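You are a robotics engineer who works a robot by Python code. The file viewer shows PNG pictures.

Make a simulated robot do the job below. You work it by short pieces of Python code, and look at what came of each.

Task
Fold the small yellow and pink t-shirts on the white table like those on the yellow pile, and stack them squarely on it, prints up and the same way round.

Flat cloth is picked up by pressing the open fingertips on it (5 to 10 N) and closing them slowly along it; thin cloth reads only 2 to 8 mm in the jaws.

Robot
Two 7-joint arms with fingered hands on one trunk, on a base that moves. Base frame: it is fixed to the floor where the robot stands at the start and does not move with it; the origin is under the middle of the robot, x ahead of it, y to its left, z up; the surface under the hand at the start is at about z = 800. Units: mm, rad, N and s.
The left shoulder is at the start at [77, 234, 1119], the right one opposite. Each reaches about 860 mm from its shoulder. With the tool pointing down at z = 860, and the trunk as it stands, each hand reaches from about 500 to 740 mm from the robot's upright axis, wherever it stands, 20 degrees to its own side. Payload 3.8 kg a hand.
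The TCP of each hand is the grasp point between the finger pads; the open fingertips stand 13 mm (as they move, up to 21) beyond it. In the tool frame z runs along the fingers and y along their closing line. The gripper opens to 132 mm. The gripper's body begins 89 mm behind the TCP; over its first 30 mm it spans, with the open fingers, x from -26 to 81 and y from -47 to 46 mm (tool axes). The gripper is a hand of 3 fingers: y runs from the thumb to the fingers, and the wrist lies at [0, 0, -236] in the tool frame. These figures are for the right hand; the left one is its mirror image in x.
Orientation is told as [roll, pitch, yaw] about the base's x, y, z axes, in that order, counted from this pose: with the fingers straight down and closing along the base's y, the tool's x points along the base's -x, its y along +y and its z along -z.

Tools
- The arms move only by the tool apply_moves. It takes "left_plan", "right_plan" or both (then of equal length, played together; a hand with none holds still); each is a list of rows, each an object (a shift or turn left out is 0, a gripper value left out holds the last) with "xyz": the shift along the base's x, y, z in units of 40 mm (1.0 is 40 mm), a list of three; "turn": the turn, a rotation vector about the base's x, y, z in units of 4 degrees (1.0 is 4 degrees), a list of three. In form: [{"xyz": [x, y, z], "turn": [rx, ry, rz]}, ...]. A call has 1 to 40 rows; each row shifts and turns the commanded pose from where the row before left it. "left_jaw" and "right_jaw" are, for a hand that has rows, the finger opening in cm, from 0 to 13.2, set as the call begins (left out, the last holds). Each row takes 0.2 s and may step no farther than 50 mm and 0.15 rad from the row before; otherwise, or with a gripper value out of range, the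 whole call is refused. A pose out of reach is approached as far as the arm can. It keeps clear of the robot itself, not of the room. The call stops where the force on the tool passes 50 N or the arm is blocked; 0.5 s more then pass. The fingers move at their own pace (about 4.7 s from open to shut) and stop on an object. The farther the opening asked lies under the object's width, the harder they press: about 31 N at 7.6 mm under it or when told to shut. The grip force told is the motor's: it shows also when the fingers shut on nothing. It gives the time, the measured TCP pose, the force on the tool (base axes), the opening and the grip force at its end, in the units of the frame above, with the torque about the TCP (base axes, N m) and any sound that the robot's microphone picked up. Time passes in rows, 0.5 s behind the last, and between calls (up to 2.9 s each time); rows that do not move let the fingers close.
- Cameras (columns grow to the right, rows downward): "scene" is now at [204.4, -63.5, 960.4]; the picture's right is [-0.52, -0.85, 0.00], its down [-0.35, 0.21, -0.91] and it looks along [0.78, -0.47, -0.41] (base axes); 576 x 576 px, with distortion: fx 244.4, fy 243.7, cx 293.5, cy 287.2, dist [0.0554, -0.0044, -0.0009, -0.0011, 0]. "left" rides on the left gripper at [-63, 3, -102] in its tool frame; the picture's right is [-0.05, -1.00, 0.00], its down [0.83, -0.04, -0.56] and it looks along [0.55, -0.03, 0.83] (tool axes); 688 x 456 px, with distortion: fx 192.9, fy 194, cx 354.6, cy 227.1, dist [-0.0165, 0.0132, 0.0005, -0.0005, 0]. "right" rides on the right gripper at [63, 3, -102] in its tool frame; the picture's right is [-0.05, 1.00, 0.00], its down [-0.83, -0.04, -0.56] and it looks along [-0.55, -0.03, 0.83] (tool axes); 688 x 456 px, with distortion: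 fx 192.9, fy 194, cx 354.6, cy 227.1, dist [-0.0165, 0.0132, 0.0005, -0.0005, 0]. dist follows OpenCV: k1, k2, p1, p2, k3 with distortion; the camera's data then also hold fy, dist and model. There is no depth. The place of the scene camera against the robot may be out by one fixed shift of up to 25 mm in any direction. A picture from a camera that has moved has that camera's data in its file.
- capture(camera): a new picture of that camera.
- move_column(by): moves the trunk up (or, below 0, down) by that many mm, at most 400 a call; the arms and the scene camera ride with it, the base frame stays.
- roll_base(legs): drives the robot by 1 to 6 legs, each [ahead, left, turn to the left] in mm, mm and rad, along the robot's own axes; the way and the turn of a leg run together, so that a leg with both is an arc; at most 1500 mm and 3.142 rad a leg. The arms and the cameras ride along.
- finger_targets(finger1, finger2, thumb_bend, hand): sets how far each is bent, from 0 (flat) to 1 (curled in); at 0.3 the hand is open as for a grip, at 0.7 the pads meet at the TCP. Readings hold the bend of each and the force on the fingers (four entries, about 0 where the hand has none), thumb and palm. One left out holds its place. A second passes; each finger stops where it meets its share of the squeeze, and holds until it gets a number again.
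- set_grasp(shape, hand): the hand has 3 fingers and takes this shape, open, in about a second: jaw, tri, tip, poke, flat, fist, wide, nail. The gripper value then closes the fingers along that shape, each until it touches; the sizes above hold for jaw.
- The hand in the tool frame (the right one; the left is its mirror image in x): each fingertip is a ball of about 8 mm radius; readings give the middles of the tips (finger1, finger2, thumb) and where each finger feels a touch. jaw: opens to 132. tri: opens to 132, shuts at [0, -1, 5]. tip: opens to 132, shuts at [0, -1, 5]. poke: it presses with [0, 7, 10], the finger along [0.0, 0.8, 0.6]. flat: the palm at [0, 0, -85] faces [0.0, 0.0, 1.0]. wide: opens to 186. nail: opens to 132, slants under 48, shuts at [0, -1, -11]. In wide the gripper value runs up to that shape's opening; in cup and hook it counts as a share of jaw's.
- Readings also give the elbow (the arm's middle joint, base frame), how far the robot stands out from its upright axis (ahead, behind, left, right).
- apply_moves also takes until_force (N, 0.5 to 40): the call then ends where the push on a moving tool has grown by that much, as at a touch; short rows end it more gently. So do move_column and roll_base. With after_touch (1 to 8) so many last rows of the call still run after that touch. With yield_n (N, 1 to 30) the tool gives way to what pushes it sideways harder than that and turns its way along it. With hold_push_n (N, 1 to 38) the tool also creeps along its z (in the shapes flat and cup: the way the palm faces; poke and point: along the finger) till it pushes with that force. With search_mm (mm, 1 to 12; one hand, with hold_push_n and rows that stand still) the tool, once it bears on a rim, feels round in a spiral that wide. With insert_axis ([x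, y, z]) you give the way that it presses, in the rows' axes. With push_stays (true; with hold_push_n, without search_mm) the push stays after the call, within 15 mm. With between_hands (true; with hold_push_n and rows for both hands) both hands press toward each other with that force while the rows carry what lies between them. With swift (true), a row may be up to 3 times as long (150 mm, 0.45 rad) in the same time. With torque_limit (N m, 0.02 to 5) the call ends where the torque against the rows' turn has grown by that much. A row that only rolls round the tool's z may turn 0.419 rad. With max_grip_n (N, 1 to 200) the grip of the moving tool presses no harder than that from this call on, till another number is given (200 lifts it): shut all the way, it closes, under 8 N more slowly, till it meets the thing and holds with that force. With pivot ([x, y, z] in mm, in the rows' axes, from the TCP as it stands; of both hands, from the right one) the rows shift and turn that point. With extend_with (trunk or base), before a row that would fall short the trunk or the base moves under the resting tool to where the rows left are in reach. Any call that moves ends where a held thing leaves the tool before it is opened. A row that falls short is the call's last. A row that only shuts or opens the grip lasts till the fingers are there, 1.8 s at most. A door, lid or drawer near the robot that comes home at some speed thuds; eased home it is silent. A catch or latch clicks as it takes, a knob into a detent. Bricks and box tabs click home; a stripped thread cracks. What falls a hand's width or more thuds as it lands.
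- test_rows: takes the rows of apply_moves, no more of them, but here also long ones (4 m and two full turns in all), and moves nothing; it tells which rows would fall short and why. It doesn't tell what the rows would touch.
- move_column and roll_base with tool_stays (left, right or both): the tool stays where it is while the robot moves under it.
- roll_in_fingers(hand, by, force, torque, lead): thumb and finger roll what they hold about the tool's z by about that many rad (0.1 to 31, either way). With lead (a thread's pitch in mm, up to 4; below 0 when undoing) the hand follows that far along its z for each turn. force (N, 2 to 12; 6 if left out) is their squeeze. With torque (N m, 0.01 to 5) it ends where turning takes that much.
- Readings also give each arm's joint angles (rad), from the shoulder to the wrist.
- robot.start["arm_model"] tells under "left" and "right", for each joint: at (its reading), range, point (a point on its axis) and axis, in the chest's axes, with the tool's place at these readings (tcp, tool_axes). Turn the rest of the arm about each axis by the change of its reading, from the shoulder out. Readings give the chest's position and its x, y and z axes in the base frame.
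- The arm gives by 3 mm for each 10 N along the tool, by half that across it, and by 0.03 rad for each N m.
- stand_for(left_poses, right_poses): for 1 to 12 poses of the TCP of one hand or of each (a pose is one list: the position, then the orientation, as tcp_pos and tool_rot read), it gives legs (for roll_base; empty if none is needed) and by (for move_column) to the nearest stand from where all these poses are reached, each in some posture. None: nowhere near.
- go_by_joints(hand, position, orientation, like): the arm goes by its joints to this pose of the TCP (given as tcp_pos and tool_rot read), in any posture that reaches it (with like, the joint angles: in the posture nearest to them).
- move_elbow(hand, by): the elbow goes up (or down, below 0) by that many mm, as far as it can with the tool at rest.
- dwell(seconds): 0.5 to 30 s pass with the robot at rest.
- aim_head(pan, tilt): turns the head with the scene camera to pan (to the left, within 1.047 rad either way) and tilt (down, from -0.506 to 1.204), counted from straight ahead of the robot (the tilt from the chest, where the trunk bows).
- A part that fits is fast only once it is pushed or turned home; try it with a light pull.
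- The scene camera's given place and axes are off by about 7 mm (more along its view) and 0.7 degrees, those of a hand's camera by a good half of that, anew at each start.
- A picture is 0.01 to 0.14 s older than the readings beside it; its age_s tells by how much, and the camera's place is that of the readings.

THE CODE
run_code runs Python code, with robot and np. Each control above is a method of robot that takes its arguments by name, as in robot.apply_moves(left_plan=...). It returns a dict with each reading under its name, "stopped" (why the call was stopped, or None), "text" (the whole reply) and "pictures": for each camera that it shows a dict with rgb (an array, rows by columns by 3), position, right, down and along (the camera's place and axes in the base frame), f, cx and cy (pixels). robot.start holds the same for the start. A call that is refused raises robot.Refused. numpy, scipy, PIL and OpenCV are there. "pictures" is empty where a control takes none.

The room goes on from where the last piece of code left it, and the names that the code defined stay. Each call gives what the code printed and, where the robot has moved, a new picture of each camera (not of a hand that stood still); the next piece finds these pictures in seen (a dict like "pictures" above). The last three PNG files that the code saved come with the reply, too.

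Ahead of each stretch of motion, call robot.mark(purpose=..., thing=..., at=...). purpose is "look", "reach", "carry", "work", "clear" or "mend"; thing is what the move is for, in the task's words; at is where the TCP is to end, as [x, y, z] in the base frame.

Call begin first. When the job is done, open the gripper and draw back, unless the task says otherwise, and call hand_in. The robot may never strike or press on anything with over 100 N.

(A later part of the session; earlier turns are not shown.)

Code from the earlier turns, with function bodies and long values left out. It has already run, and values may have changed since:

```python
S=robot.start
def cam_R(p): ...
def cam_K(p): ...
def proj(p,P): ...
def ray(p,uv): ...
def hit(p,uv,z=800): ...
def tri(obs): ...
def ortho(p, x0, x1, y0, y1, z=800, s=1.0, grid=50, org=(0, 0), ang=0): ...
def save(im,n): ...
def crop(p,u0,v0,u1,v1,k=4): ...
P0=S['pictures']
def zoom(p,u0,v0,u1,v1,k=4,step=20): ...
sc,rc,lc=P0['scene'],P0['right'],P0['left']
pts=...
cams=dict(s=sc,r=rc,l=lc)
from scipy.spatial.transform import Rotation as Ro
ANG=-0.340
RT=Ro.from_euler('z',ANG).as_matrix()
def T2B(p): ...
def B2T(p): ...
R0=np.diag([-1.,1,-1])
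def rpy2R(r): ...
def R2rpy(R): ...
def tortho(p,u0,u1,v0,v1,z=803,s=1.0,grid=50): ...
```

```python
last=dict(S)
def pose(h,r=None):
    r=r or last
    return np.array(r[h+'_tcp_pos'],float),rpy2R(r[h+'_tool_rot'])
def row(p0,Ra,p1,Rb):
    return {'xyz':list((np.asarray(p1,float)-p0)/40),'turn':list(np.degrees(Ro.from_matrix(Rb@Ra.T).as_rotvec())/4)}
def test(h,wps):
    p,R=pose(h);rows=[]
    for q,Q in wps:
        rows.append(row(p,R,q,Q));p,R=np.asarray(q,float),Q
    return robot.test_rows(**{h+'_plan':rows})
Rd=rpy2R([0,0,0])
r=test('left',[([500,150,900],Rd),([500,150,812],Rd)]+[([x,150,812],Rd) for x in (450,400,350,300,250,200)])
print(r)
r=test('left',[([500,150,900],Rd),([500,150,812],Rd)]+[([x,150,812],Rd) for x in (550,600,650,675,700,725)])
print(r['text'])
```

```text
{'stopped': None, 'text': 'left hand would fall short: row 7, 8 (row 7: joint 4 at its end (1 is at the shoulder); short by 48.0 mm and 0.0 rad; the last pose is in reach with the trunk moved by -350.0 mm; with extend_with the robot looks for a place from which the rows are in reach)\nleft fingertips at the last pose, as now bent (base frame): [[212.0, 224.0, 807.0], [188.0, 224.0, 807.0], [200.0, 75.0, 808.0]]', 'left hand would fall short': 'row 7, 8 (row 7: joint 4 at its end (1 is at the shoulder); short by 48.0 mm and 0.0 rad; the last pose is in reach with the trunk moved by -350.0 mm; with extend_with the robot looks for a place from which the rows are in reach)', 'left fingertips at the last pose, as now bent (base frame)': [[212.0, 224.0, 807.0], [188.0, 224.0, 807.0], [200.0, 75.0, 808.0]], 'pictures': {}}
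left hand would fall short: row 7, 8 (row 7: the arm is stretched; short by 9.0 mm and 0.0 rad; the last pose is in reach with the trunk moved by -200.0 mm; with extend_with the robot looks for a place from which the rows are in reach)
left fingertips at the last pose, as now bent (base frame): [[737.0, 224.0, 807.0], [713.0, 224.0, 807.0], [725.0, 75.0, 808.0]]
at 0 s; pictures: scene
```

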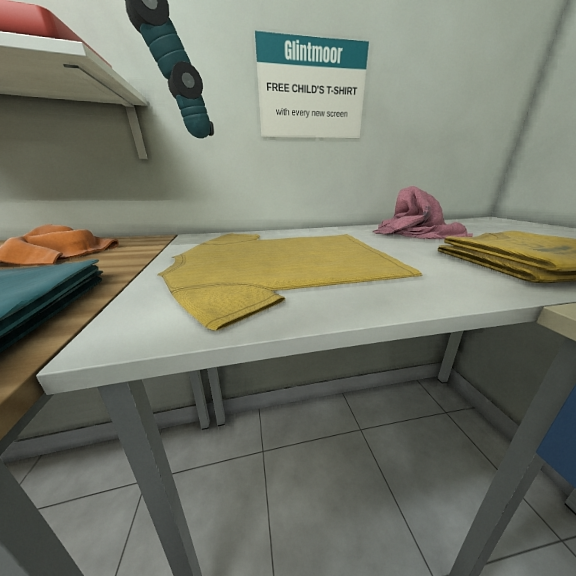

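```python
def hitplane(p,uv,axis,val):
    o=B2T(p['position']);d=B2T(ray(p,uv)[0]);return o+d*(val-o[axis])/d[axis]
b=hitplane(sc,(148,104),0,1045);print('shelf back',b)
print('shelf front',hitplane(sc,(84,56),2,b[2]),hitplane(sc,(84,56),1,b[1]),hitplane(sc,(83,42),1,b[1]))
print('corner',B2T(hit(sc,(492,217),800)[0]))
for uv in [(373,231),(417,238),(472,237)]: print(B2T(hit(sc,uv,803)[0]))
print(hitplane(sc,(413,186),0,900))
AM=S['arm_model']
def fk(h,q,chest=None):
    m=AM[h];R=np.eye(3);t=np.zeros(3);P=[]
    for i in range(7):
        a=np.array(m['axis'][i]);a=a/np.linalg.norm(a);p=np.array(m['point'][i])
        P.append(R@p+t)
        Ri=Ro.from_rotvec(a*(q[i]-m['at'][i])).as_matrix()
        t=R@(p-Ri@p)+t;R=R@Ri
    tcp=R@np.array(m['tcp'])+t;Rt=R@np.array(m['tool_axes']).T
    cp,cR=chest or (np.array(last['chest position']),np.array(last['chest axes']).T)
    return cR@tcp+cp,cR@Rt,np.array(P)@cR.T+cp
for h in ('left','right'):
    p,R,P=fk(h,S[h+'_joint angles']);print(p,R2rpy(R),np.round(P))
```

```text
shelf back [1045.          206.78343945 1114.1835659 ]
shelf front [ 769.91533524  213.28962654 1114.1835659 ] [ 752.26714227  206.78343945 1109.30261709] [ 763.73536987  206.78343945 1127.78480402]
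corner [1055.46713562 -967.59730452  800.        ]
[ 917.08324157 -390.87715202  803.        ]
[ 802.40985277 -458.64828612  803.        ]
[ 776.1735951  -602.81439372  803.        ]
[ 900.         -485.4242653   929.21186088]
[436.05197452 -49.4349129  995.51317424] [ 0.0020576   0.0094106  -0.00337888] [[  50.  174. 1100.]
 [  77.  234. 1119.]
 [ 173.  244. 1129.]
 [ 398.  238. 1160.]
 [ 431.  147. 1185.]
 [ 438.  -50. 1232.]
 [ 438.  -50. 1177.]]
[ 325.4532028  -393.5188833  1077.42539853] [-0.00521071 -0.00815288  0.00069546] [[  50. -174. 1100.]
 [  38. -241. 1112.]
 [  46. -334. 1137.]
 [  89. -546. 1209.]
 [ 173. -512. 1252.]
 [ 323. -392. 1314.]
 [ 324. -392. 1259.]]
at 0 s; pictures: none, as the robot has not moved
```

```python
def upd(r):
    global last
    for k,v in r.items():
        if k not in('pictures',): last[k]=v
    return r
def brief(r=None):
    r=r or last
    print('t',r.get('time'),'stopped',r.get('stopped'))
    for h in('left','right'):
        if h+'_tcp_pos' in r:
            p,R=pose(h,r)
            print(h,'T',np.round(B2T(p),1),'rpyT',np.round(np.degrees(R2rpy(RT.T@R)),1),'F',np.round(B2T(r[h+'_contact_force']),1),'gap',r[h+'_finger_gap'],'grip',r[h+'_gripper_force'],'elb',np.round(B2T(r[h+'_elbow'])),'q',np.round(r[h+'_joint angles'],2))
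    if 'robot x, y, heading' in r:
        b=r['robot x, y, heading'];print('base T',np.round(B2T([b[0],b[1],0])[:2]),'hdgT',round(np.degrees(b[2]-ANG),1))
def leg_to(u,v,hdg_deg):
    b=last['robot x, y, heading'];tgt=T2B([u,v,0])[:2];th=ANG+np.radians(hdg_deg)-b[2]
    d=tgt-np.array(b[:2]);a=-(b[2]+th/2);c,s=np.cos(a),np.sin(a)
    d=np.array([c*d[0]-s*d[1],s*d[0]+c*d[1]])/np.sinc(th/2/np.pi)
    return [float(d[0]),float(d[1]),float(th)]
def mark(purpose,thing,atT): robot.mark(purpose=purpose,thing=thing,at=[float(x) for x in np.round(T2B(atT),1)])
mark('reach','yellow t-shirt',[498,40,820])
lg=leg_to(185,-100,0);print(lg)
r=upd(robot.roll_base(legs=[lg]));print(r['text']);brief()
```

```text
[165.71189886860944, -132.30305426725704, -0.34400000000000003]
time: 2.2
left_tcp_pos: [534.0, -351.3, 995.5]
left_tool_rot: [0.002, 0.009, -0.345]
left_contact_force: [0.0, -0.2, -0.1]
left_wrist_torque: [0.03, 0.01, 0.0]
left_finger_gap: 131.8
left_gripper_force: 0.1
left_shape: jaw
left_bend: [0.3, 0.3, 0.3]
left_finger forces: [0.0, 0.1, 0.0, 0.0, 0.0, 0.0]
left_fingertips: [[-11.4, 73.9, 4.7], [12.5, 73.8, 4.9], [0.2, -74.7, 3.9]]
left_joint angles: [2.033, 0.541, -1.075, 1.609, -1.442, 1.805, -0.037]
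left_elbow: [595.0, -68.0, 1159.9]
right_tcp_pos: [314.4, -638.4, 1077.1]
right_tool_rot: [-0.005, -0.009, -0.342]
right_contact_force: [0.1, -0.4, 0.2]
right_wrist_torque: [0.06, 0.01, 0.01]
right_finger_gap: 131.8
right_gripper_force: 0.1
right_shape: jaw
right_bend: [0.3, 0.3, 0.3]
right_finger forces: [0.0, 0.1, 0.0, 0.1, 0.1, 0.1]
right_fingertips: [[11.6, 73.5, 5.3], [-12.0, 74.1, 5.4], [0.8, -75.5, 4.3]]
right_joint angles: [-0.841, 1.831, 1.751, 2.018, 2.037, -1.88, -0.902]
right_elbow: [40.1, -700.9, 1209.0]
trunk travel left (down, up): [-406.0, 75.0]
robot x, y, heading: [138.4, -159.2, -0.337]
stands out: [520.0, 280.0, 310.0, 620.0]
chest position: [169.8, -168.8, 1107.6]
chest axes: [[0.8671, -0.3094, -0.3905], [0.3362, 0.9418, 0.0003], [0.3677, -0.1316, 0.9206]]
head pan, tilt: [-0.546, 0.426]
t 2.2 stopped None
left T [ 620.6 -153.1  995.5] rpyT [ 0.1  0.5 -0.3] F [ 0.1 -0.2 -0.1] gap 131.8 grip 0.1 elb [ 584.  134. 1160.] q [ 2.03  0.54 -1.08  1.61 -1.44  1.8  -0.04]
right T [ 509.3 -497.  1077.1] rpyT [-0.3 -0.5 -0.1] F [ 0.2 -0.3  0.2] gap 131.8 grip 0.1 elb [ 272. -647. 1209.] q [-0.84  1.83  1.75  2.02  2.04 -1.88 -0.9 ]
base T [ 184. -104.] hdgT 0.2
at 2 s; pictures: scene, right, left
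```

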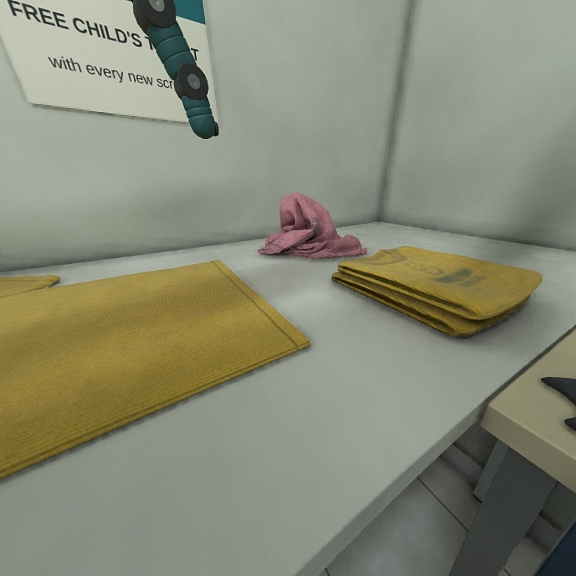

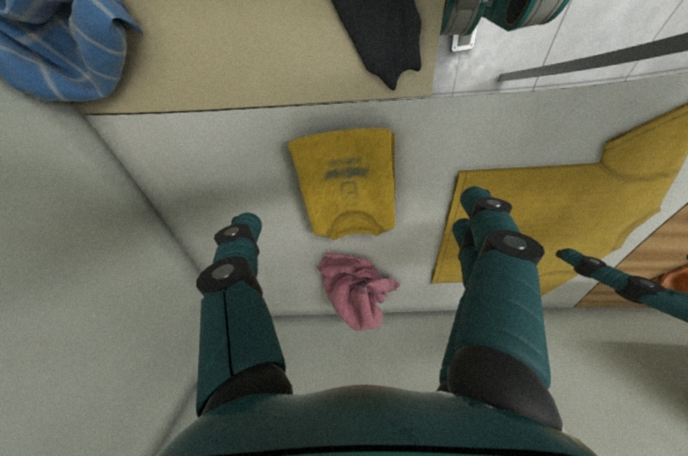

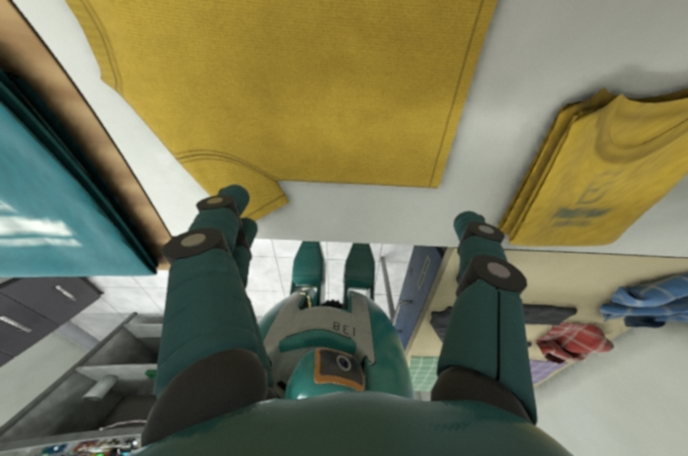

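```python
P1=dict(seen)
save(zoom(P1['right'],270,110,420,340,5),'a.png')
save(zoom(P1['left'],480,70,688,260,5),'b.png')
save(zoom(P1['scene'],240,180,560,350,4),'c.png')
```

```text
at 2 s; pictures: a.png, b.png, c.png
```

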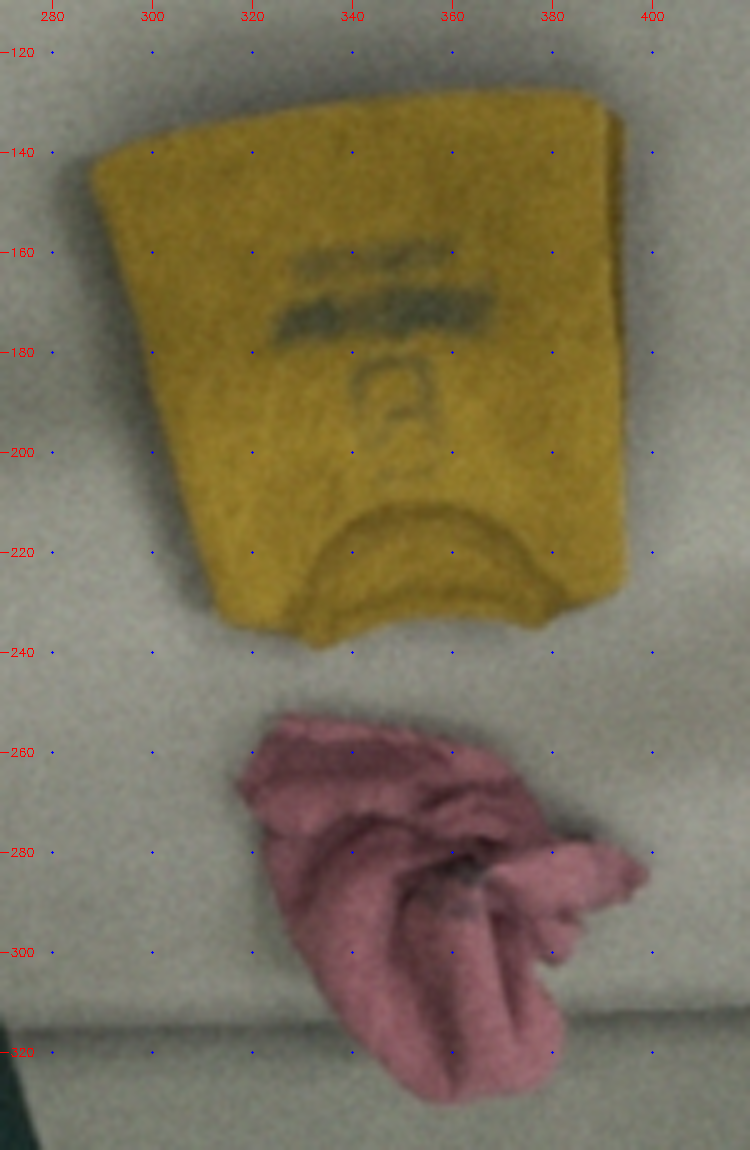

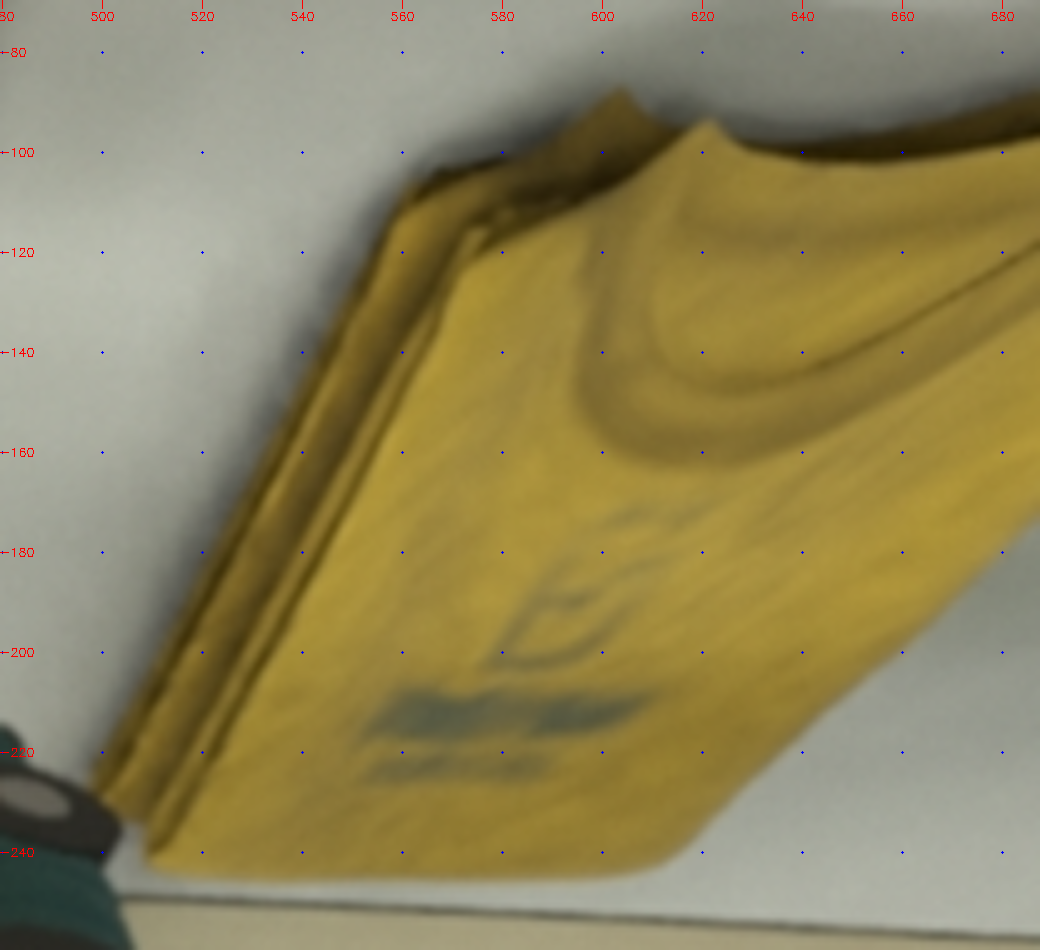

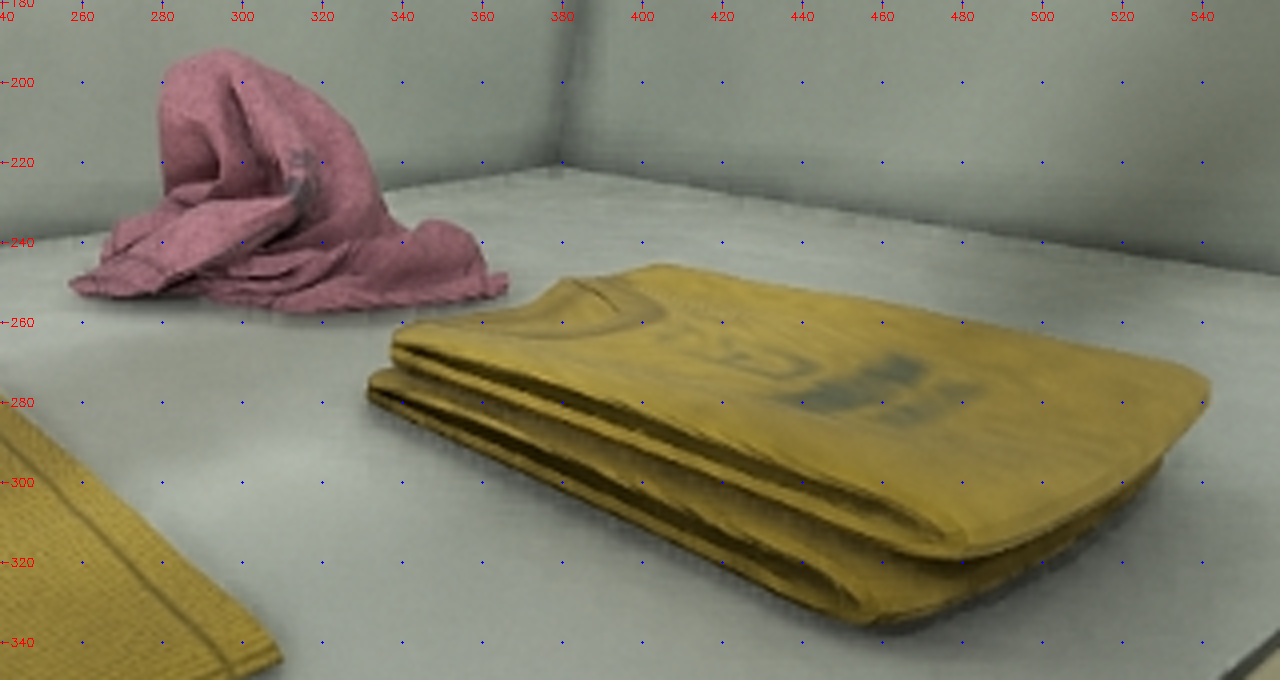

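```python
def triT(obs):
    X,e=tri(obs);return np.round(B2T(X),1),e
r1,l1,s1=P1['right'],P1['left'],P1['scene']
print('neckL',triT([(r1,(377.5,235.5)),(l1,(621.5,93.5))]))
print('shL',triT([(r1,(394.5,227)),(l1,(572,123))]))
print('foldL',triT([(r1,(389.5,129)),(l1,(508.5,242))]))
print('foldR',triT([(r1,(288,143)),(l1,(614,242))]))
print('text',triT([(r1,(346,172.5)),(l1,(580,212))]),triT([(r1,(346,172.5)),(l1,(580,212)),(s1,(454,275))]))
print('hemN',triT([(r1,(460,170.5)),(l1,(438,187.5))]),B2T(hit(s1,(310,345),803)[0]))
save(tortho(r1,450,760,-660,-380,z=838,s=3,grid=20),'a.png')
save(tortho(l1,450,760,-660,-380,z=838,s=3,grid=20),'b.png')
save(tortho(l1,420,800,-350,200,z=803,s=2,grid=50),'c.png')
```

```text
neckL (array([ 700.3, -455.1,  828.7]), [array([ 0.9, -2.2]), array([ 9.2, -5. ])])
shL (array([ 673.6, -418.9,  834.7]), [array([ 1.5, -3. ]), array([ 8.9, -5. ])])
foldL (array([ 487.7, -437.5,  829.8]), [array([ 2. , -2.9]), array([ 2.8, -1.7])])
foldR (array([ 499.8, -606.5,  835.8]), [array([ 1. , -2.2]), array([ 3.7, -0.9])])
text (array([ 553.9, -513.9,  834.2]), [array([ 1.2, -2.4]), array([ 4.4, -1.6])]) (array([ 550.7, -516.3,  833.8]), [array([-0.2, -4.2]), array([4.2, 0.1]), array([-5.3, -0.5])])
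hemN (array([ 571.7, -293.3,  804.9]), [array([ 1.6, -1.6]), array([ 1.9, -1.8])]) [ 553.54872997 -286.66168169  803.        ]
at 2 s; pictures: a.png, b.png, c.png
```

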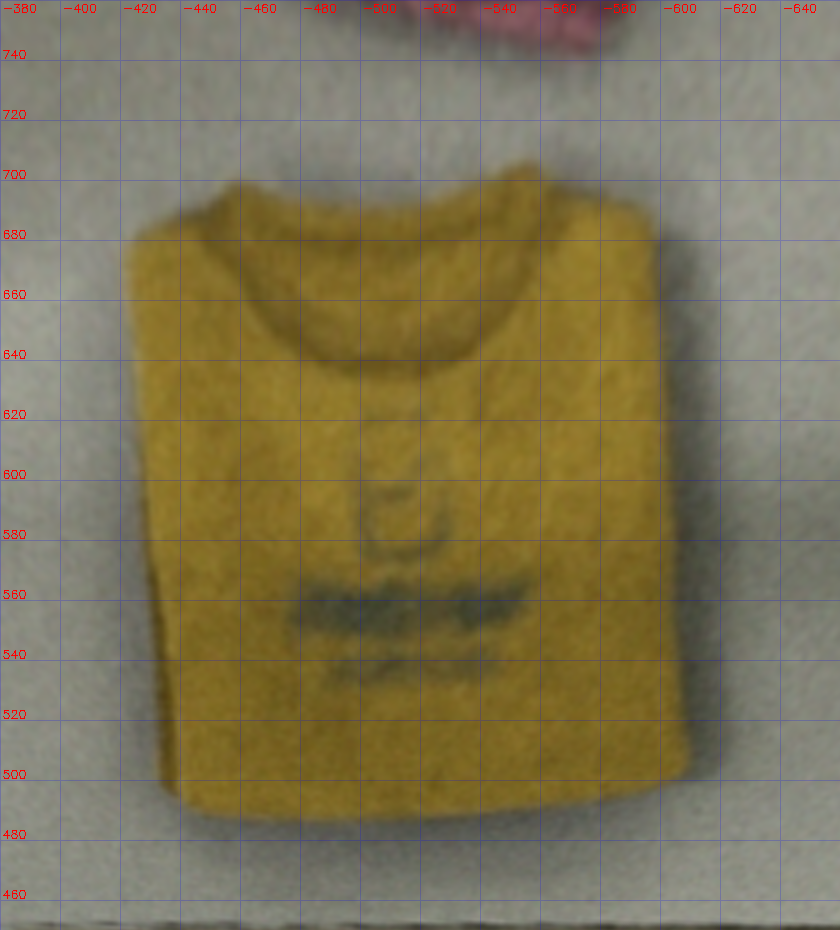

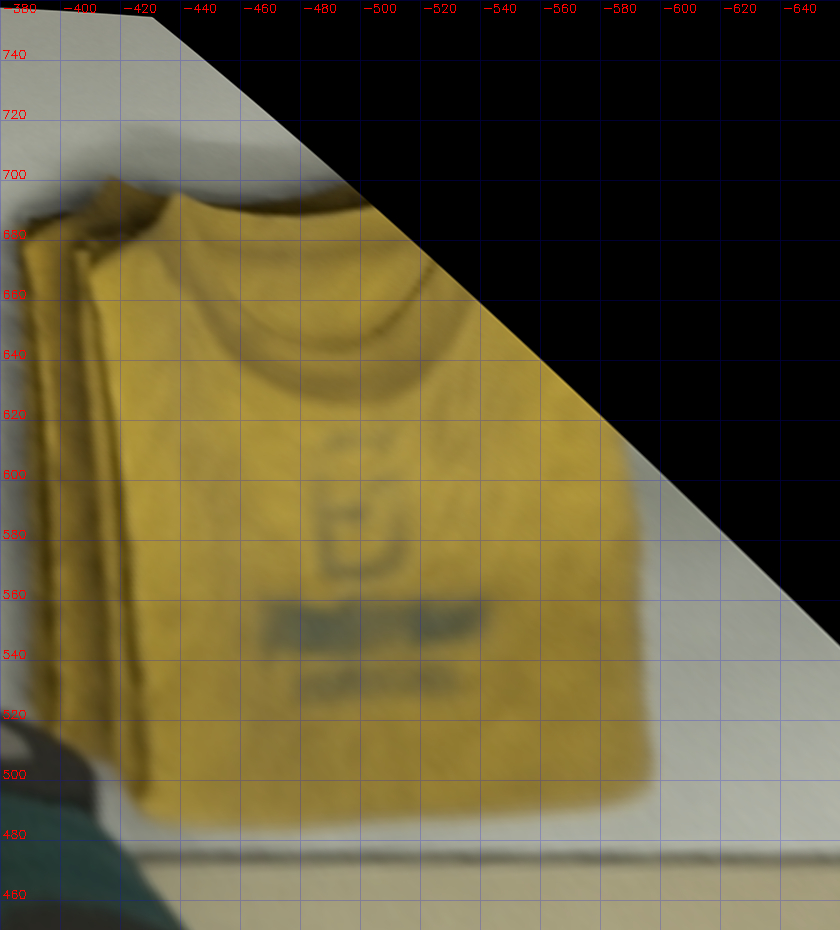

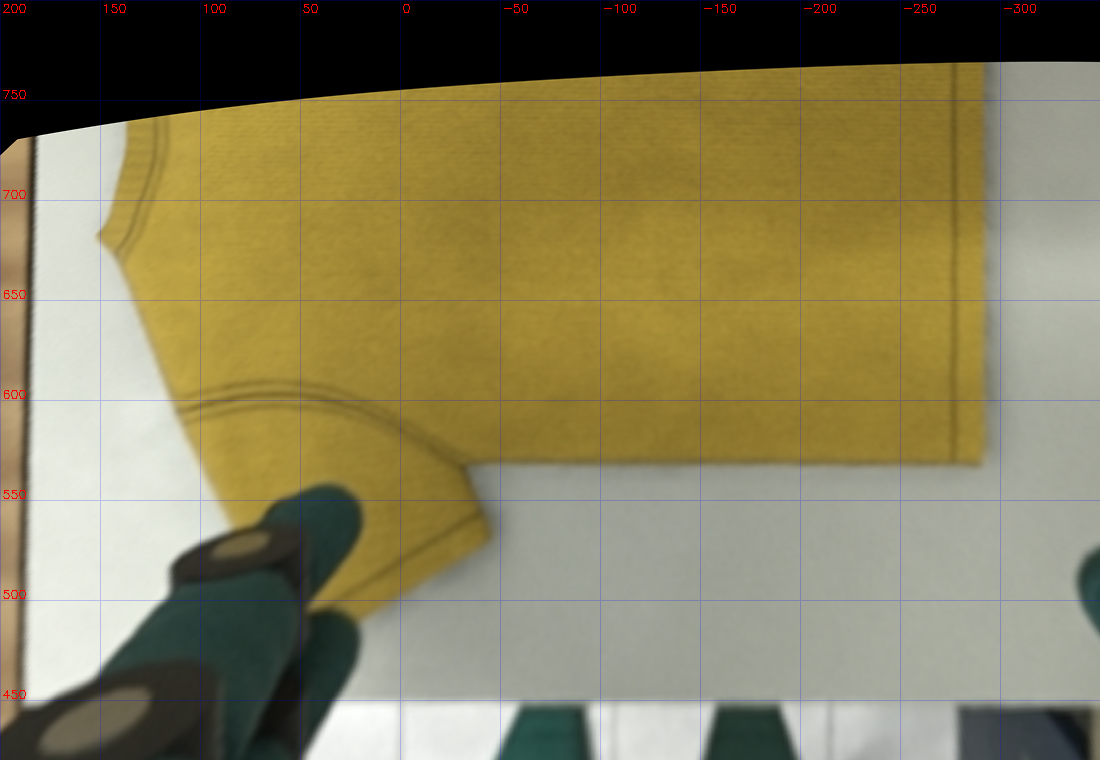

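```python
from scipy.interpolate import CubicSpline, PchipInterpolator
from scipy.spatial.transform import Slerp
def OT(yaw,tu=0,tv=0):
    # tool down with yaw (deg, table frame); tu: fingers lean toward +u, tv: toward +v
    rv=np.radians([tv,-tu,0.])
    return RT@Ro.from_rotvec(rv).as_matrix()@rpy2R([0,0,np.radians(yaw)])
def OH(yaw,hd,tilt):
    # fingers lean by tilt toward the table direction hd
    return OT(yaw,tilt*np.cos(np.radians(hd)),tilt*np.sin(np.radians(hd)))
def build(W,step=35,rstep=0.12,nmin=1,ease=True,start=None):
    hs=list(W);n=len(W[hs[0]]);K={}
    for h in hs:
        p,R=(start or {}).get(h) or pose(h)
        K[h]=([p]+[T2B(w[0]) for w in W[h]],[R])
        for w in W[h]: K[h][1].append(K[h][1][-1] if w[1] is None else w[1])
    d=[max(max(np.linalg.norm(K[h][0][i+1]-K[h][0][i])/step,Ro.from_matrix(K[h][1][i+1]@K[h][1][i].T).magnitude()/rstep) for h in hs)+1e-3 for i in range(n)]
    t=np.r_[0,np.cumsum(d)]
    N=max(nmin,int(np.ceil(t[-1]*(1.15 if ease else 1))))
    while True:
        s=np.linspace(0,1,N+1)
        if ease and N>3:
            w=np.minimum(1,np.minimum(np.arange(N)+1,N-np.arange(N))/2.5);s=np.r_[0,np.cumsum(w)]/w.sum()
        s=np.clip(s*t[-1],0,t[-1]);out={};ok=True
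        for h in hs:
            P=PchipInterpolator(t,np.array(K[h][0]))(s);Rm=Slerp(t,Ro.from_matrix(np.array(K[h][1])))(s).as_matrix()
            rows=[row(P[i],Rm[i],P[i+1],Rm[i+1]) for i in range(N)]
            if max(np.linalg.norm(x['xyz']) for x in rows)*40>min(49,step*1.3) or max(np.linalg.norm(x['turn']) for x in rows)*np.radians(4)>0.147: ok=False
            out[h+'_plan']=[{k:[float(a) for a in v] for k,v in x.items()} for x in rows]
        if ok: return out
        N+=1
def tst(W,**k):
    pl=build(W,**k);n=len(list(pl.values())[0])
    if n>40: pl=build(W,step=1000,rstep=10,ease=False) if False else pl
    r=robot.test_rows(**pl);print(n,'rows;',[l for l in r['text'].split('\n') if 'fingertips' not in l]);return r
def go(W,step=35,rstep=0.12,nmin=1,ease=True,still=0,check=True,**kw):
    pl=build(W,step,rstep,nmin,ease)
    for k in pl: pl[k]=pl[k]+[{'xyz':[0,0,0]}]*still
    if check:
        t=robot.test_rows(**pl)['text']
        if 'would fall short' in t and 'no row' not in t.lower():
            print('TEST:',t);raise RuntimeError('short')
    r=upd(robot.apply_moves(**pl,**kw));brief(r);return r
tst({'left':[([560,-30,960],OT(45)),([505,40,870],OT(90)),([505,40,820],None)],'right':[([560,-350,980],OT(45)),([598,-275,870],OT(90)),([598,-275,820],None)]})
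tst({'left':[([560,-30,960],OT(45)),([505,40,870],OT(90)),([505,40,820],None),([650,40,930],OT(90,-10)),([775,40,835],OT(90,-20))],'right':[([560,-350,980],OT(45)),([598,-275,870],OT(90)),([598,-275,820],None),([650,-275,850],OT(90,-20)),([690,-275,830],OT(90,-40))]});
```

```text
17 rows; ['right hand would fall short: row 16, 17 (row 16: joint 1, 2 at its end (1 is at the shoulder); short by 26.0 mm and 0.0 rad; another posture of the arm reaches the last pose; with extend_with the robot looks for a place from which the rows are in reach)']
28 rows; ['right hand would fall short: row 16, 17, 18, 19, 20, 21, 22, 23, 24, 25, 26, 27, 28 (row 16: joint 1, 2 at its end (1 is at the shoulder); short by 25.0 mm and 0.0 rad; another posture of the arm reaches the last pose; with extend_with the robot looks for a place from which the rows are in reach)']
at 2 s; pictures: scene
```

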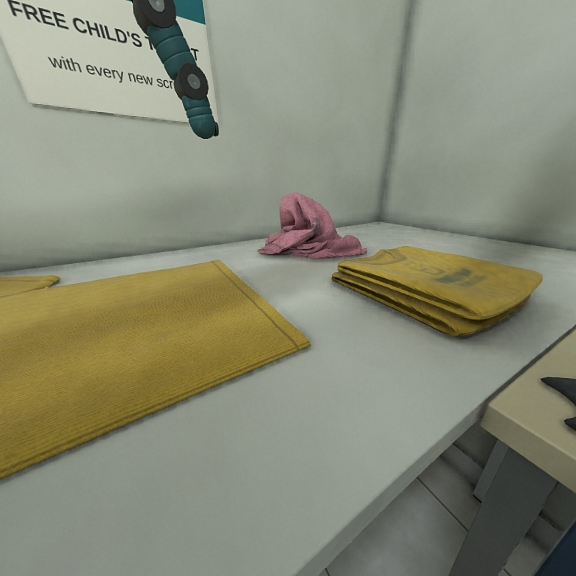

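```python
from scipy.optimize import least_squares
LIM=np.array(AM['left']['range'])
def ik(h,p,R,q0,chest=None,elb=None,w=0.02):
    def f(q):
        a,B,P=fk(h,q,chest)
        e=[(a-p)/10,Ro.from_matrix(B@R.T).as_rotvec()*30,w*(q-q0)]
        if elb is not None: e.append([(P[3][2]-elb)/100])
        return np.concatenate(e)
    s=least_squares(f,np.clip(q0,LIM[:,0]+1e-3,LIM[:,1]-1e-3),bounds=(LIM[:,0],LIM[:,1]),max_nfev=60)
    a,B,P=fk(h,s.x,chest)
    return s.x,np.linalg.norm(a-p),Ro.from_matrix(B@R.T).magnitude(),P
rng=np.random.default_rng(0)
sol=[]
for i in range(40):
    q,e,er,P=ik('right',T2B([598,-275,870]),OT(90),rng.uniform(LIM[:,0],LIM[:,1]),elb=rng.choice([1000,1100,1180]),w=0.002)
    if e<1 and er<.01: sol.append((q,P[3]))
for q,e in sorted(sol,key=lambda s:(round(s[1][2],-1),s[0][0])): print(np.round(q,2),np.round(B2T(e)),round(min(np.min(q-LIM[:,0]),np.min(LIM[:,1]-q)),2))
```

```text
[ 1.25  0.96 -0.63  2.15 -1.75  1.95  1.3 ] [ 495. -535. 1000.] 0.05
[ 1.25  0.96 -0.63  2.15 -1.75  1.95  1.3 ] [ 495. -535. 1000.] 0.05
[ 1.25  0.96 -0.63  2.15 -1.75  1.95  1.3 ] [ 495. -535. 1000.] 0.05
[ 1.58  1.18 -1.08  2.17  1.55 -1.59 -1.81] [ 500. -557. 1100.] 0.35
[ 1.58  1.18 -1.08  2.17  1.55 -1.59 -1.81] [ 500. -557. 1100.] 0.35
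[-1.15  2.56  1.55  2.01  1.69 -1.31 -1.92] [ 473. -536. 1180.] 0.0
[-1.15  2.56  1.55  2.01 -1.46  1.31  1.23] [ 473. -536. 1180.] 0.0
[-1.15  2.56  1.55  2.01 -1.46  1.31  1.23] [ 473. -536. 1180.] 0.0
[-1.15  2.56  1.55  2.01 -1.46  1.31  1.23] [ 473. -536. 1180.] 0.0
[-1.15  2.56  1.55  2.01  1.69 -1.31 -1.92] [ 473. -536. 1180.] 0.0
[-1.15  2.55  1.55  2.01 -1.46  1.31  1.23] [ 473. -536. 1180.] 0.0
[ 1.97  1.25 -1.56  2.17  1.65 -1.31 -1.81] [ 500. -548. 1180.] 0.34
[ 1.97  1.25 -1.56  2.17  1.65 -1.31 -1.81] [ 500. -548. 1180.] 0.34
[ 1.97  1.25 -1.56  2.17  1.65 -1.31 -1.81] [ 500. -548. 1180.] 0.34
[ 1.97  1.25 -1.56  2.17  1.65 -1.31 -1.81] [ 500. -548. 1180.] 0.34
[ 1.97  1.25 -1.56  2.17  1.65 -1.31 -1.81] [ 500. -548. 1180.] 0.34
[ 1.97  1.25 -1.56  2.17  1.65 -1.31 -1.81] [ 500. -548. 1180.] 0.34
[ 1.97  1.25 -1.56  2.17 -1.49  1.31  1.33] [ 500. -548. 1180.] 0.34
[ 1.97  1.25 -1.56  2.17 -1.49  1.31  1.33] [ 500. -548. 1180.] 0.34
at 2 s; pictures: none, as the robot has not moved
```

```python
q0=np.array(last['right_joint angles']);q1,e,er,P=ik('right',T2B([598,-290,950]),OT(90),np.array([1.97,1.25,-1.56,2.17,1.65,-1.31,-1.81]),elb=1180,w=0.002)
print(np.round(q1,2),e,er)
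for s in np.linspace(0,1,7):
    a,B,P=fk('right',q0+(q1-q0)*s);print(np.round(B2T(a)),np.round(B2T(P[3])))
mark('reach','yellow t-shirt, near sleeve',[503,40,880])
go({'left':[([560,-40,965],OT(45)),([503,40,880],OT(90))]},left_jaw=3.4)
mark('reach','yellow t-shirt, near hem corner',[598,-290,950])
r=upd(robot.go_by_joints(hand='right',position=[float(x) for x in T2B([598,-290,950])],orientation=[float(x) for x in R2rpy(OT(90))],like=[float(x) for x in q1]));brief(r)
print(r['left_fingertips'])
```

```text
[ 1.9   1.32 -1.23  2.15  1.8  -1.57 -1.87] 1.021995695120388e-06 6.539030629520216e-10
[ 509. -497. 1077.] [ 273. -648. 1209.]
[ 516. -508. 1046.] [ 262. -658. 1177.]
[ 534. -493. 1008.] [ 277. -664. 1136.]
[ 560. -447.  975.] [ 320. -660. 1103.]
[ 582. -382.  956.] [ 381. -640. 1095.]
[ 593. -321.  949.] [ 442. -607. 1121.]
[ 598. -290.  950.] [ 482. -566. 1180.]
t 5.8 stopped None
left T [502.7  40.7 880.2] rpyT [-0.2  0.  90. ] F [ 0.1  0.  -0.2] gap 32.5 grip 0.1 elb [ 512.  339. 1128.] q [ 1.72  1.18 -1.2   2.49 -1.55  1.53  1.7 ]
right T [ 509.  -497.  1077.4] rpyT [-0.3 -0.5 -0.1] F [-0.3 -0.  -0.1] gap 131.8 grip 0.1 elb [ 272. -649. 1209.] q [-0.84  1.83  1.75  2.02  2.04 -1.88 -0.9 ]
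base T [ 184. -104.] hdgT 0.1
t 11.6 stopped None
left T [502.6  40.3 880.2] rpyT [-0.2  0.  89.8] F [0.1 0.  0. ] gap 32.5 grip 0.0 elb [ 512.  339. 1130.] q [ 1.73  1.18 -1.21  2.48 -1.55  1.52  1.7 ]
right T [ 598.1 -290.9  949.8] rpyT [ 0.2 -0.1 89.9] F [-0.2  0.2 -0.1] gap 131.8 grip 0.1 elb [ 484. -567. 1168.] q [ 1.83  1.31 -1.14  2.15  1.78 -1.61 -1.87]
base T [ 184. -104.] hdgT 0.1
[[-11.6, 24.9, 6.1], [11.5, 24.7, 5.9], [0.0, -25.8, 4.2]]
at 12 s; pictures: scene, right, left
```

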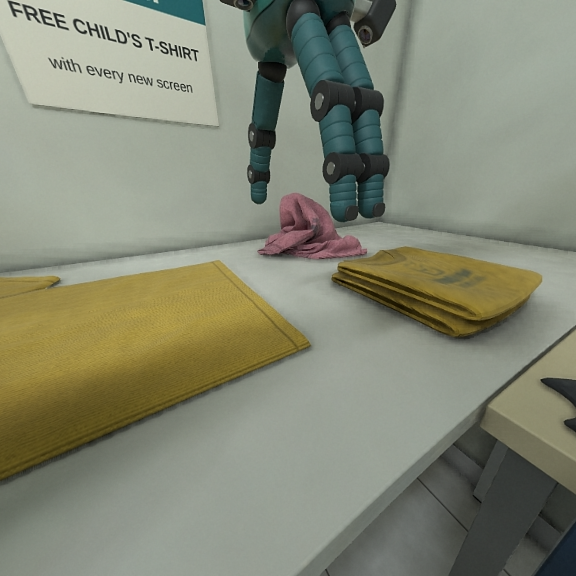

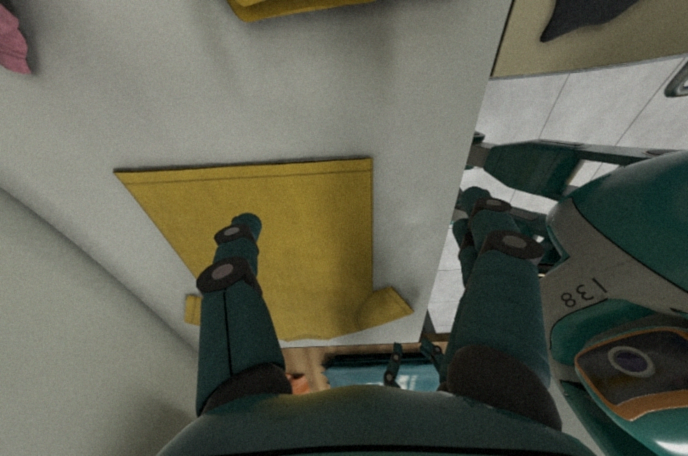

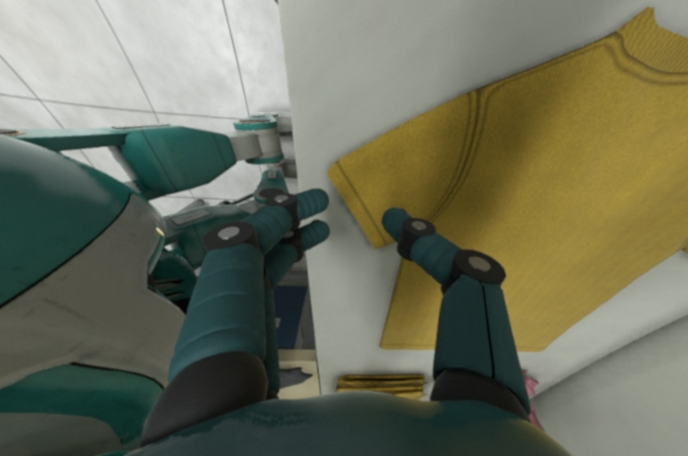

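```python
P2=dict(seen)
save(zoom(P2['right'],100,140,440,360,3),'a.png')
save(zoom(P2['left'],290,0,688,370,3),'b.png')
save(np.vstack([zoom(P1['right'],420,80,688,320,4),zoom(P1['left'],240,140,508,270,4)]),'c.png')
```

```text
at 12 s; pictures: a.png, b.png, c.png
```

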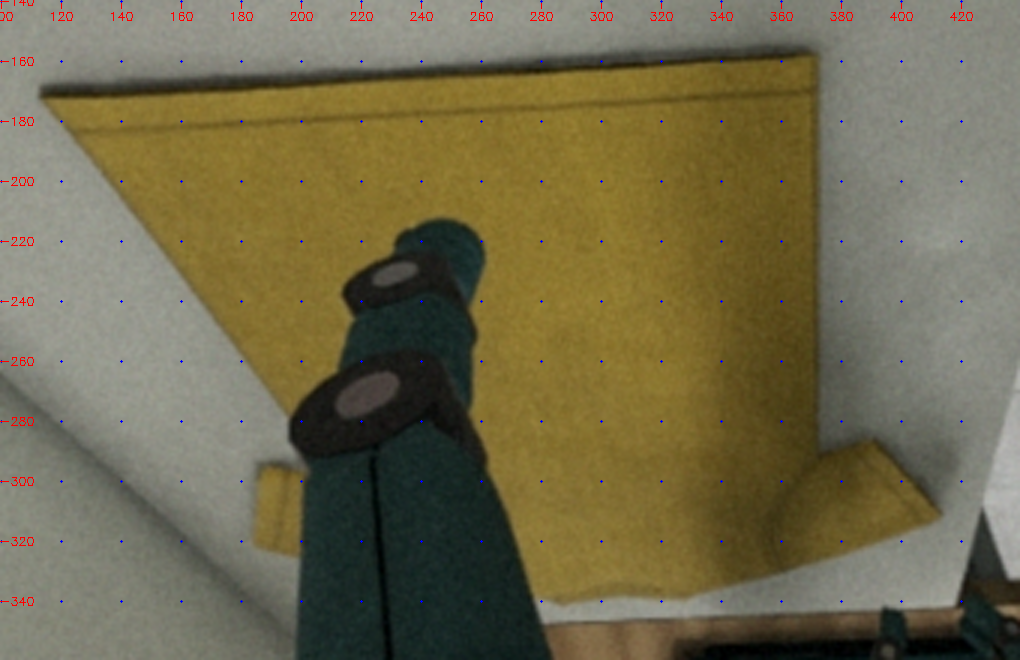

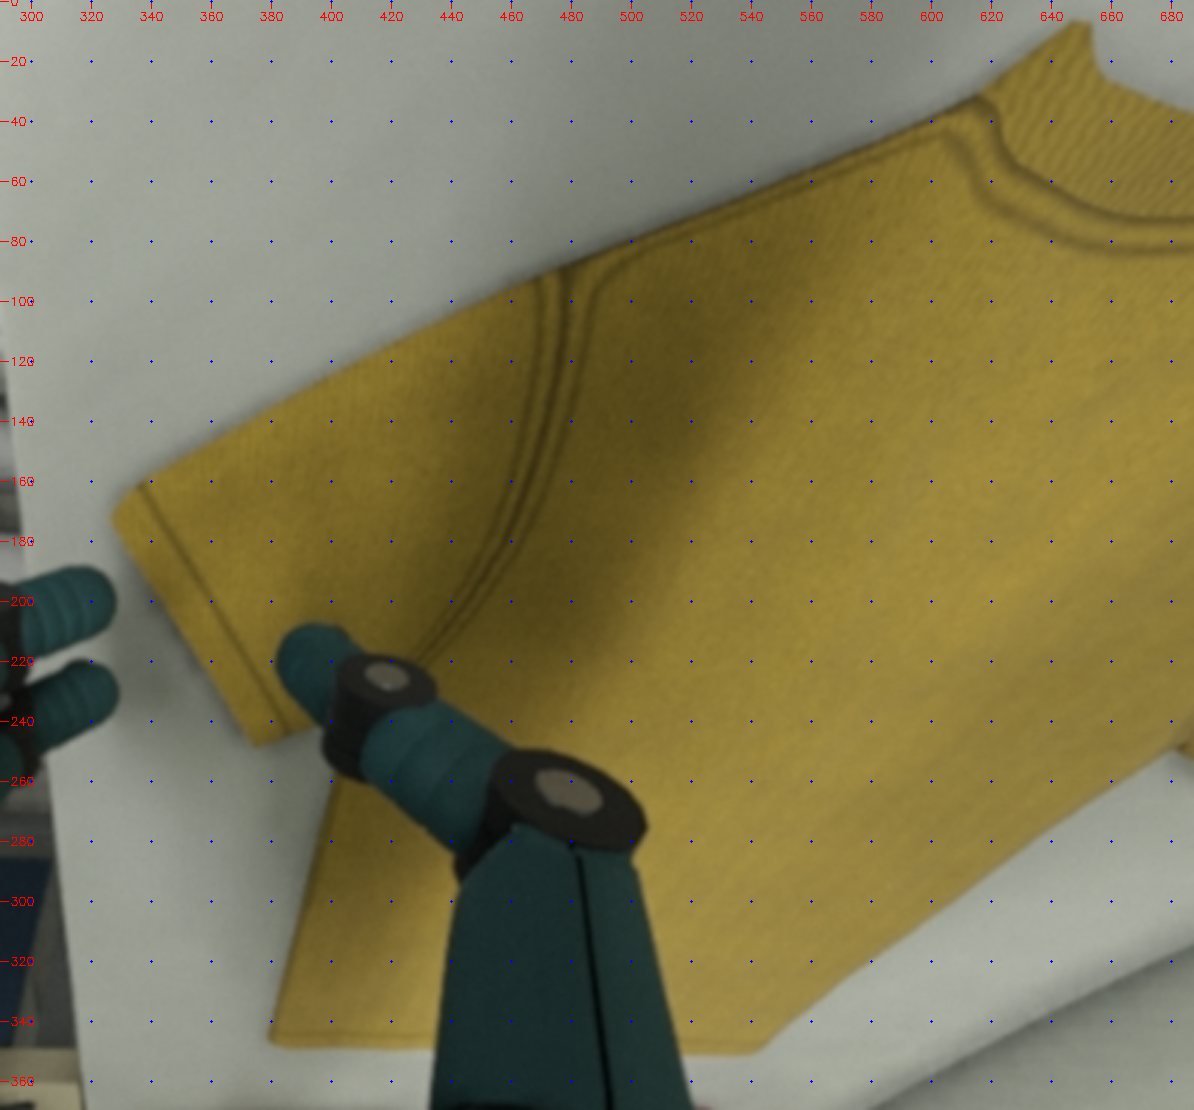

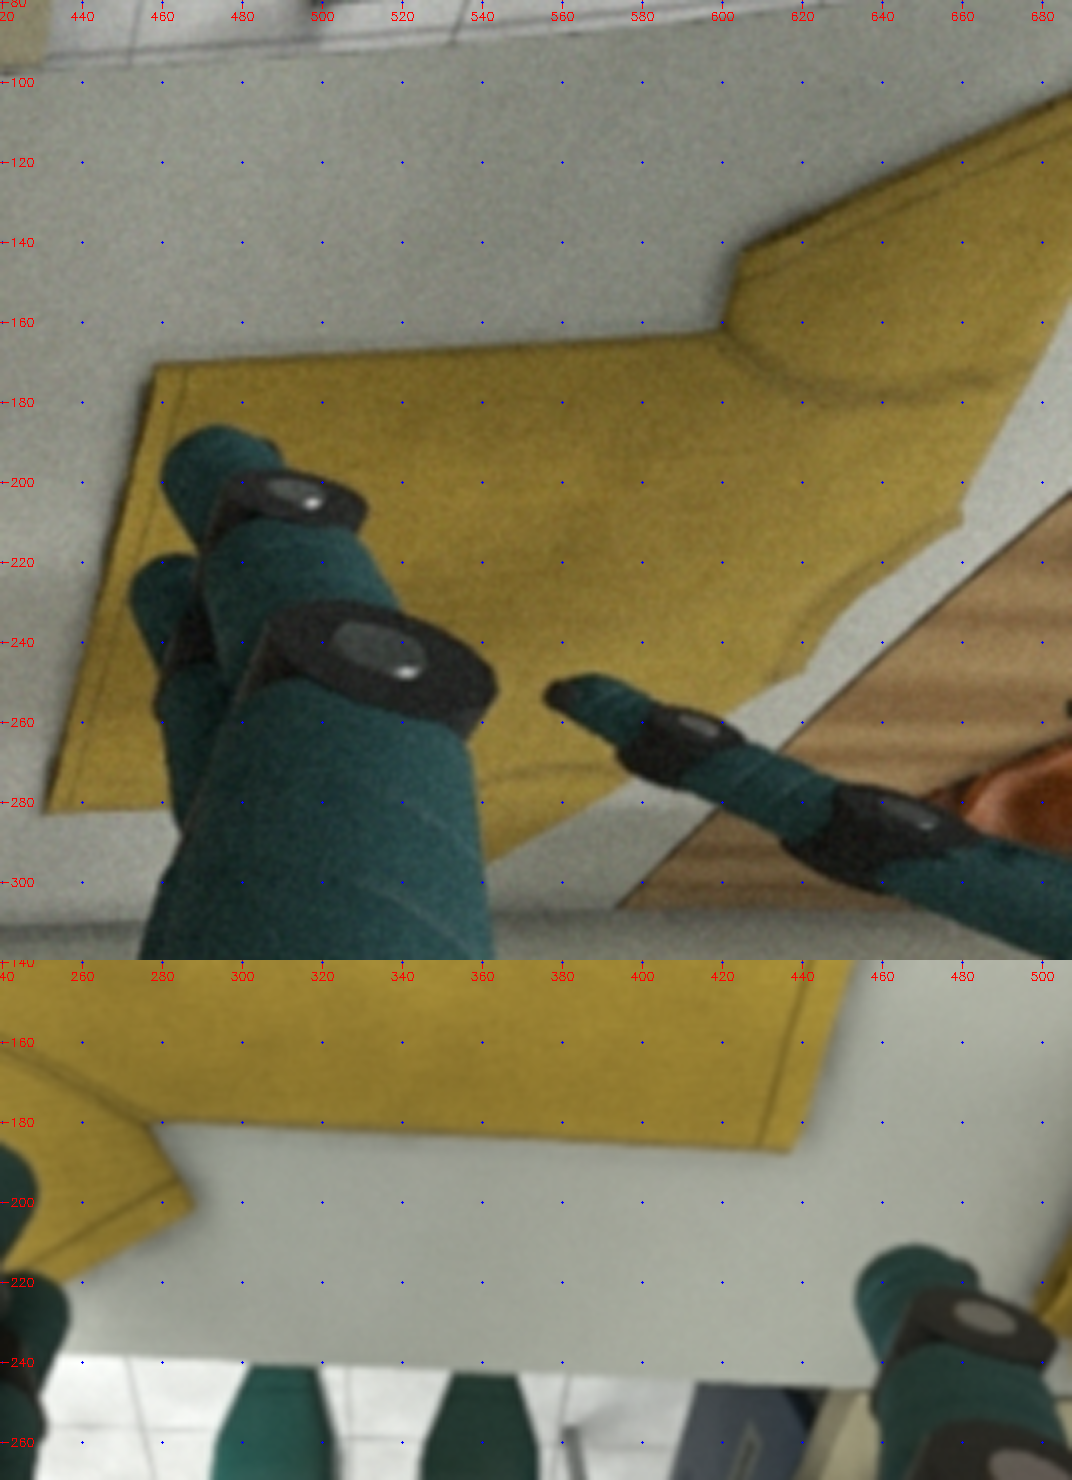

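```python
V={'r0':('right',P0['right']),'l0':('left',P0['left']),'s0':('scene',P0['scene']),'r1':('right',P1['right']),'l1':('left',P1['left']),'s1':('scene',P1['scene']),'r2':('right',P2['right']),'l2':('left',P2['left'])}
OBS={'hemN':dict(s0=(421.5,274.5),r0=(322,202),l0=(630,161.5),r1=(457.5,170.3),l1=(437.3,187.6),s1=(310.3,345),r2=(372,157.5),l2=(378.5,348)),
'pitN':dict(r0=(431,230),l0=(493,81.5),r1=(600.5,162.5),l1=(276.5,179.5),r2=(372.5,292)),
'slvLo':dict(s0=(284.5,297.5),r0=(432.5,216),l0=(483,117.5),r1=(604.5,142.5),l1=(288.5,201),r2=(390.5,285.5),l2=(373.5,248.5)),
'slvHi':dict(s0=(214,329.5),l0=(401.5,132),r2=(413.5,311.5),l2=(325.5,170.5)),
'hemF':dict(s0=(347,233.8),r0=(301.5,295),r1=(430.5,283),r2=(113,171.5),l2=(541,351),s1=(219,260.3)),
'neckF':dict(s0=(171.5,256.5),r0=(448.5,298.5),r1=(620.5,247.5),r2=(286,341)),
'neckN':dict(s0=(157.5,274),r1=(660.5,210.5),r2=(327,339.5),l2=(652,6.5)),
'slvFLo':dict(r0=(373,316),r2=(186,294.5)),
'slvFHi':dict(r0=(391,328),r2=(184,322)),
'tabNL':dict(s0=(37,375),r0=(546,209.5),l0=(295,108),r2=(419,341.5)),
'pneckL':dict(r1=(377.5,235.5),l1=(621.5,93.5)),
'ptext':dict(r1=(346,172.5),l1=(580,212),s1=(454,275),r0=(201.5,170)),
'pinktip':dict(s0=(373,231),s1=(256.5,250.5),r0=(271.5,289.5),r1=(399.5,284.5))}
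def corr(p,c):
    R=cam_R(p);q=dict(p);R2=Ro.from_rotvec(c[:3]).as_matrix()@R
    q['right'],q['down'],q['along']=R2;q['position']=p['position']+R.T@c[3:6];return q
names=list(OBS);X0=np.array([tri([(V[k][1],uv) for k,uv in OBS[n].items()])[0] for n in names])
idx={'left':0,'right':1,'scene':2};vk=list(V)
def res(x):
    C=x[:18].reshape(3,6);D=x[18:18+6*len(vk)].reshape(-1,6);X=x[18+6*len(vk):].reshape(-1,3);e=[]
    cs={k:corr(V[k][1],C[idx[V[k][0]]]+D[i]) for i,k in enumerate(vk)}
    for n,P in zip(names,X):
        for k,uv in OBS[n].items(): e.append((proj(cs[k],P)[0]-uv)/0.8)
    e+= [C[:2,:3].ravel()/0.007,C[:2,3:].ravel()/3,C[2,:3]/0.012,C[2,3:]/14,D[:,:3].ravel()/0.003,D[:,3:].ravel()/1.5]
    e.append((X[:9,2]-X[9,2]-4)/1.5)
    return np.concatenate(e)
s=least_squares(res,np.r_[np.zeros(18+6*len(vk)),X0.ravel()],loss='soft_l1',x_scale='jac')
CAL={k:s.x[:18].reshape(3,6)[i] for k,i in idx.items()}
for k in CAL: print(k,np.round(np.degrees(CAL[k][:3]),2),np.round(CAL[k][3:],1))
for n,P in zip(names,s.x[18+6*len(vk):].reshape(-1,3)): print(n,np.round(B2T(P),1))
print(np.sqrt(np.mean(res(s.x)**2)))
def C(k,src=None): return corr((src or seen)[k],CAL[k])
```

```text
left [-0.21 -0.51 -0.03] [-0.4 -1.1 -1.3]
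right [ 0.14 -0.16 -0.08] [ 2.  -5.9 -1.4]
scene [ 0.15  0.01 -0.69] [ 0.1 -5.4 14. ]
hemN [ 570.4 -294.4  799.4]
pitN [569.7 -31.6 800. ]
slvLo [534.4 -47.8 800.4]
slvHi [477.   44.8 799.4]
hemF [ 900.  -295.   800.5]
neckF [791.4 155.7 798.6]
neckN [686.5 156.9 798.5]
slvFLo [946.9 -45.3 799.3]
slvFHi [1001.7   47.   799.8]
tabNL [446.9 190.2 795.6]
pneckL [ 700.5 -453.9  828. ]
ptext [ 553.4 -513.6  834.1]
pinktip [ 902.1 -382.9  803.6]
0.49231833704963246
at 12 s; pictures: none, as the robot has not moved
```

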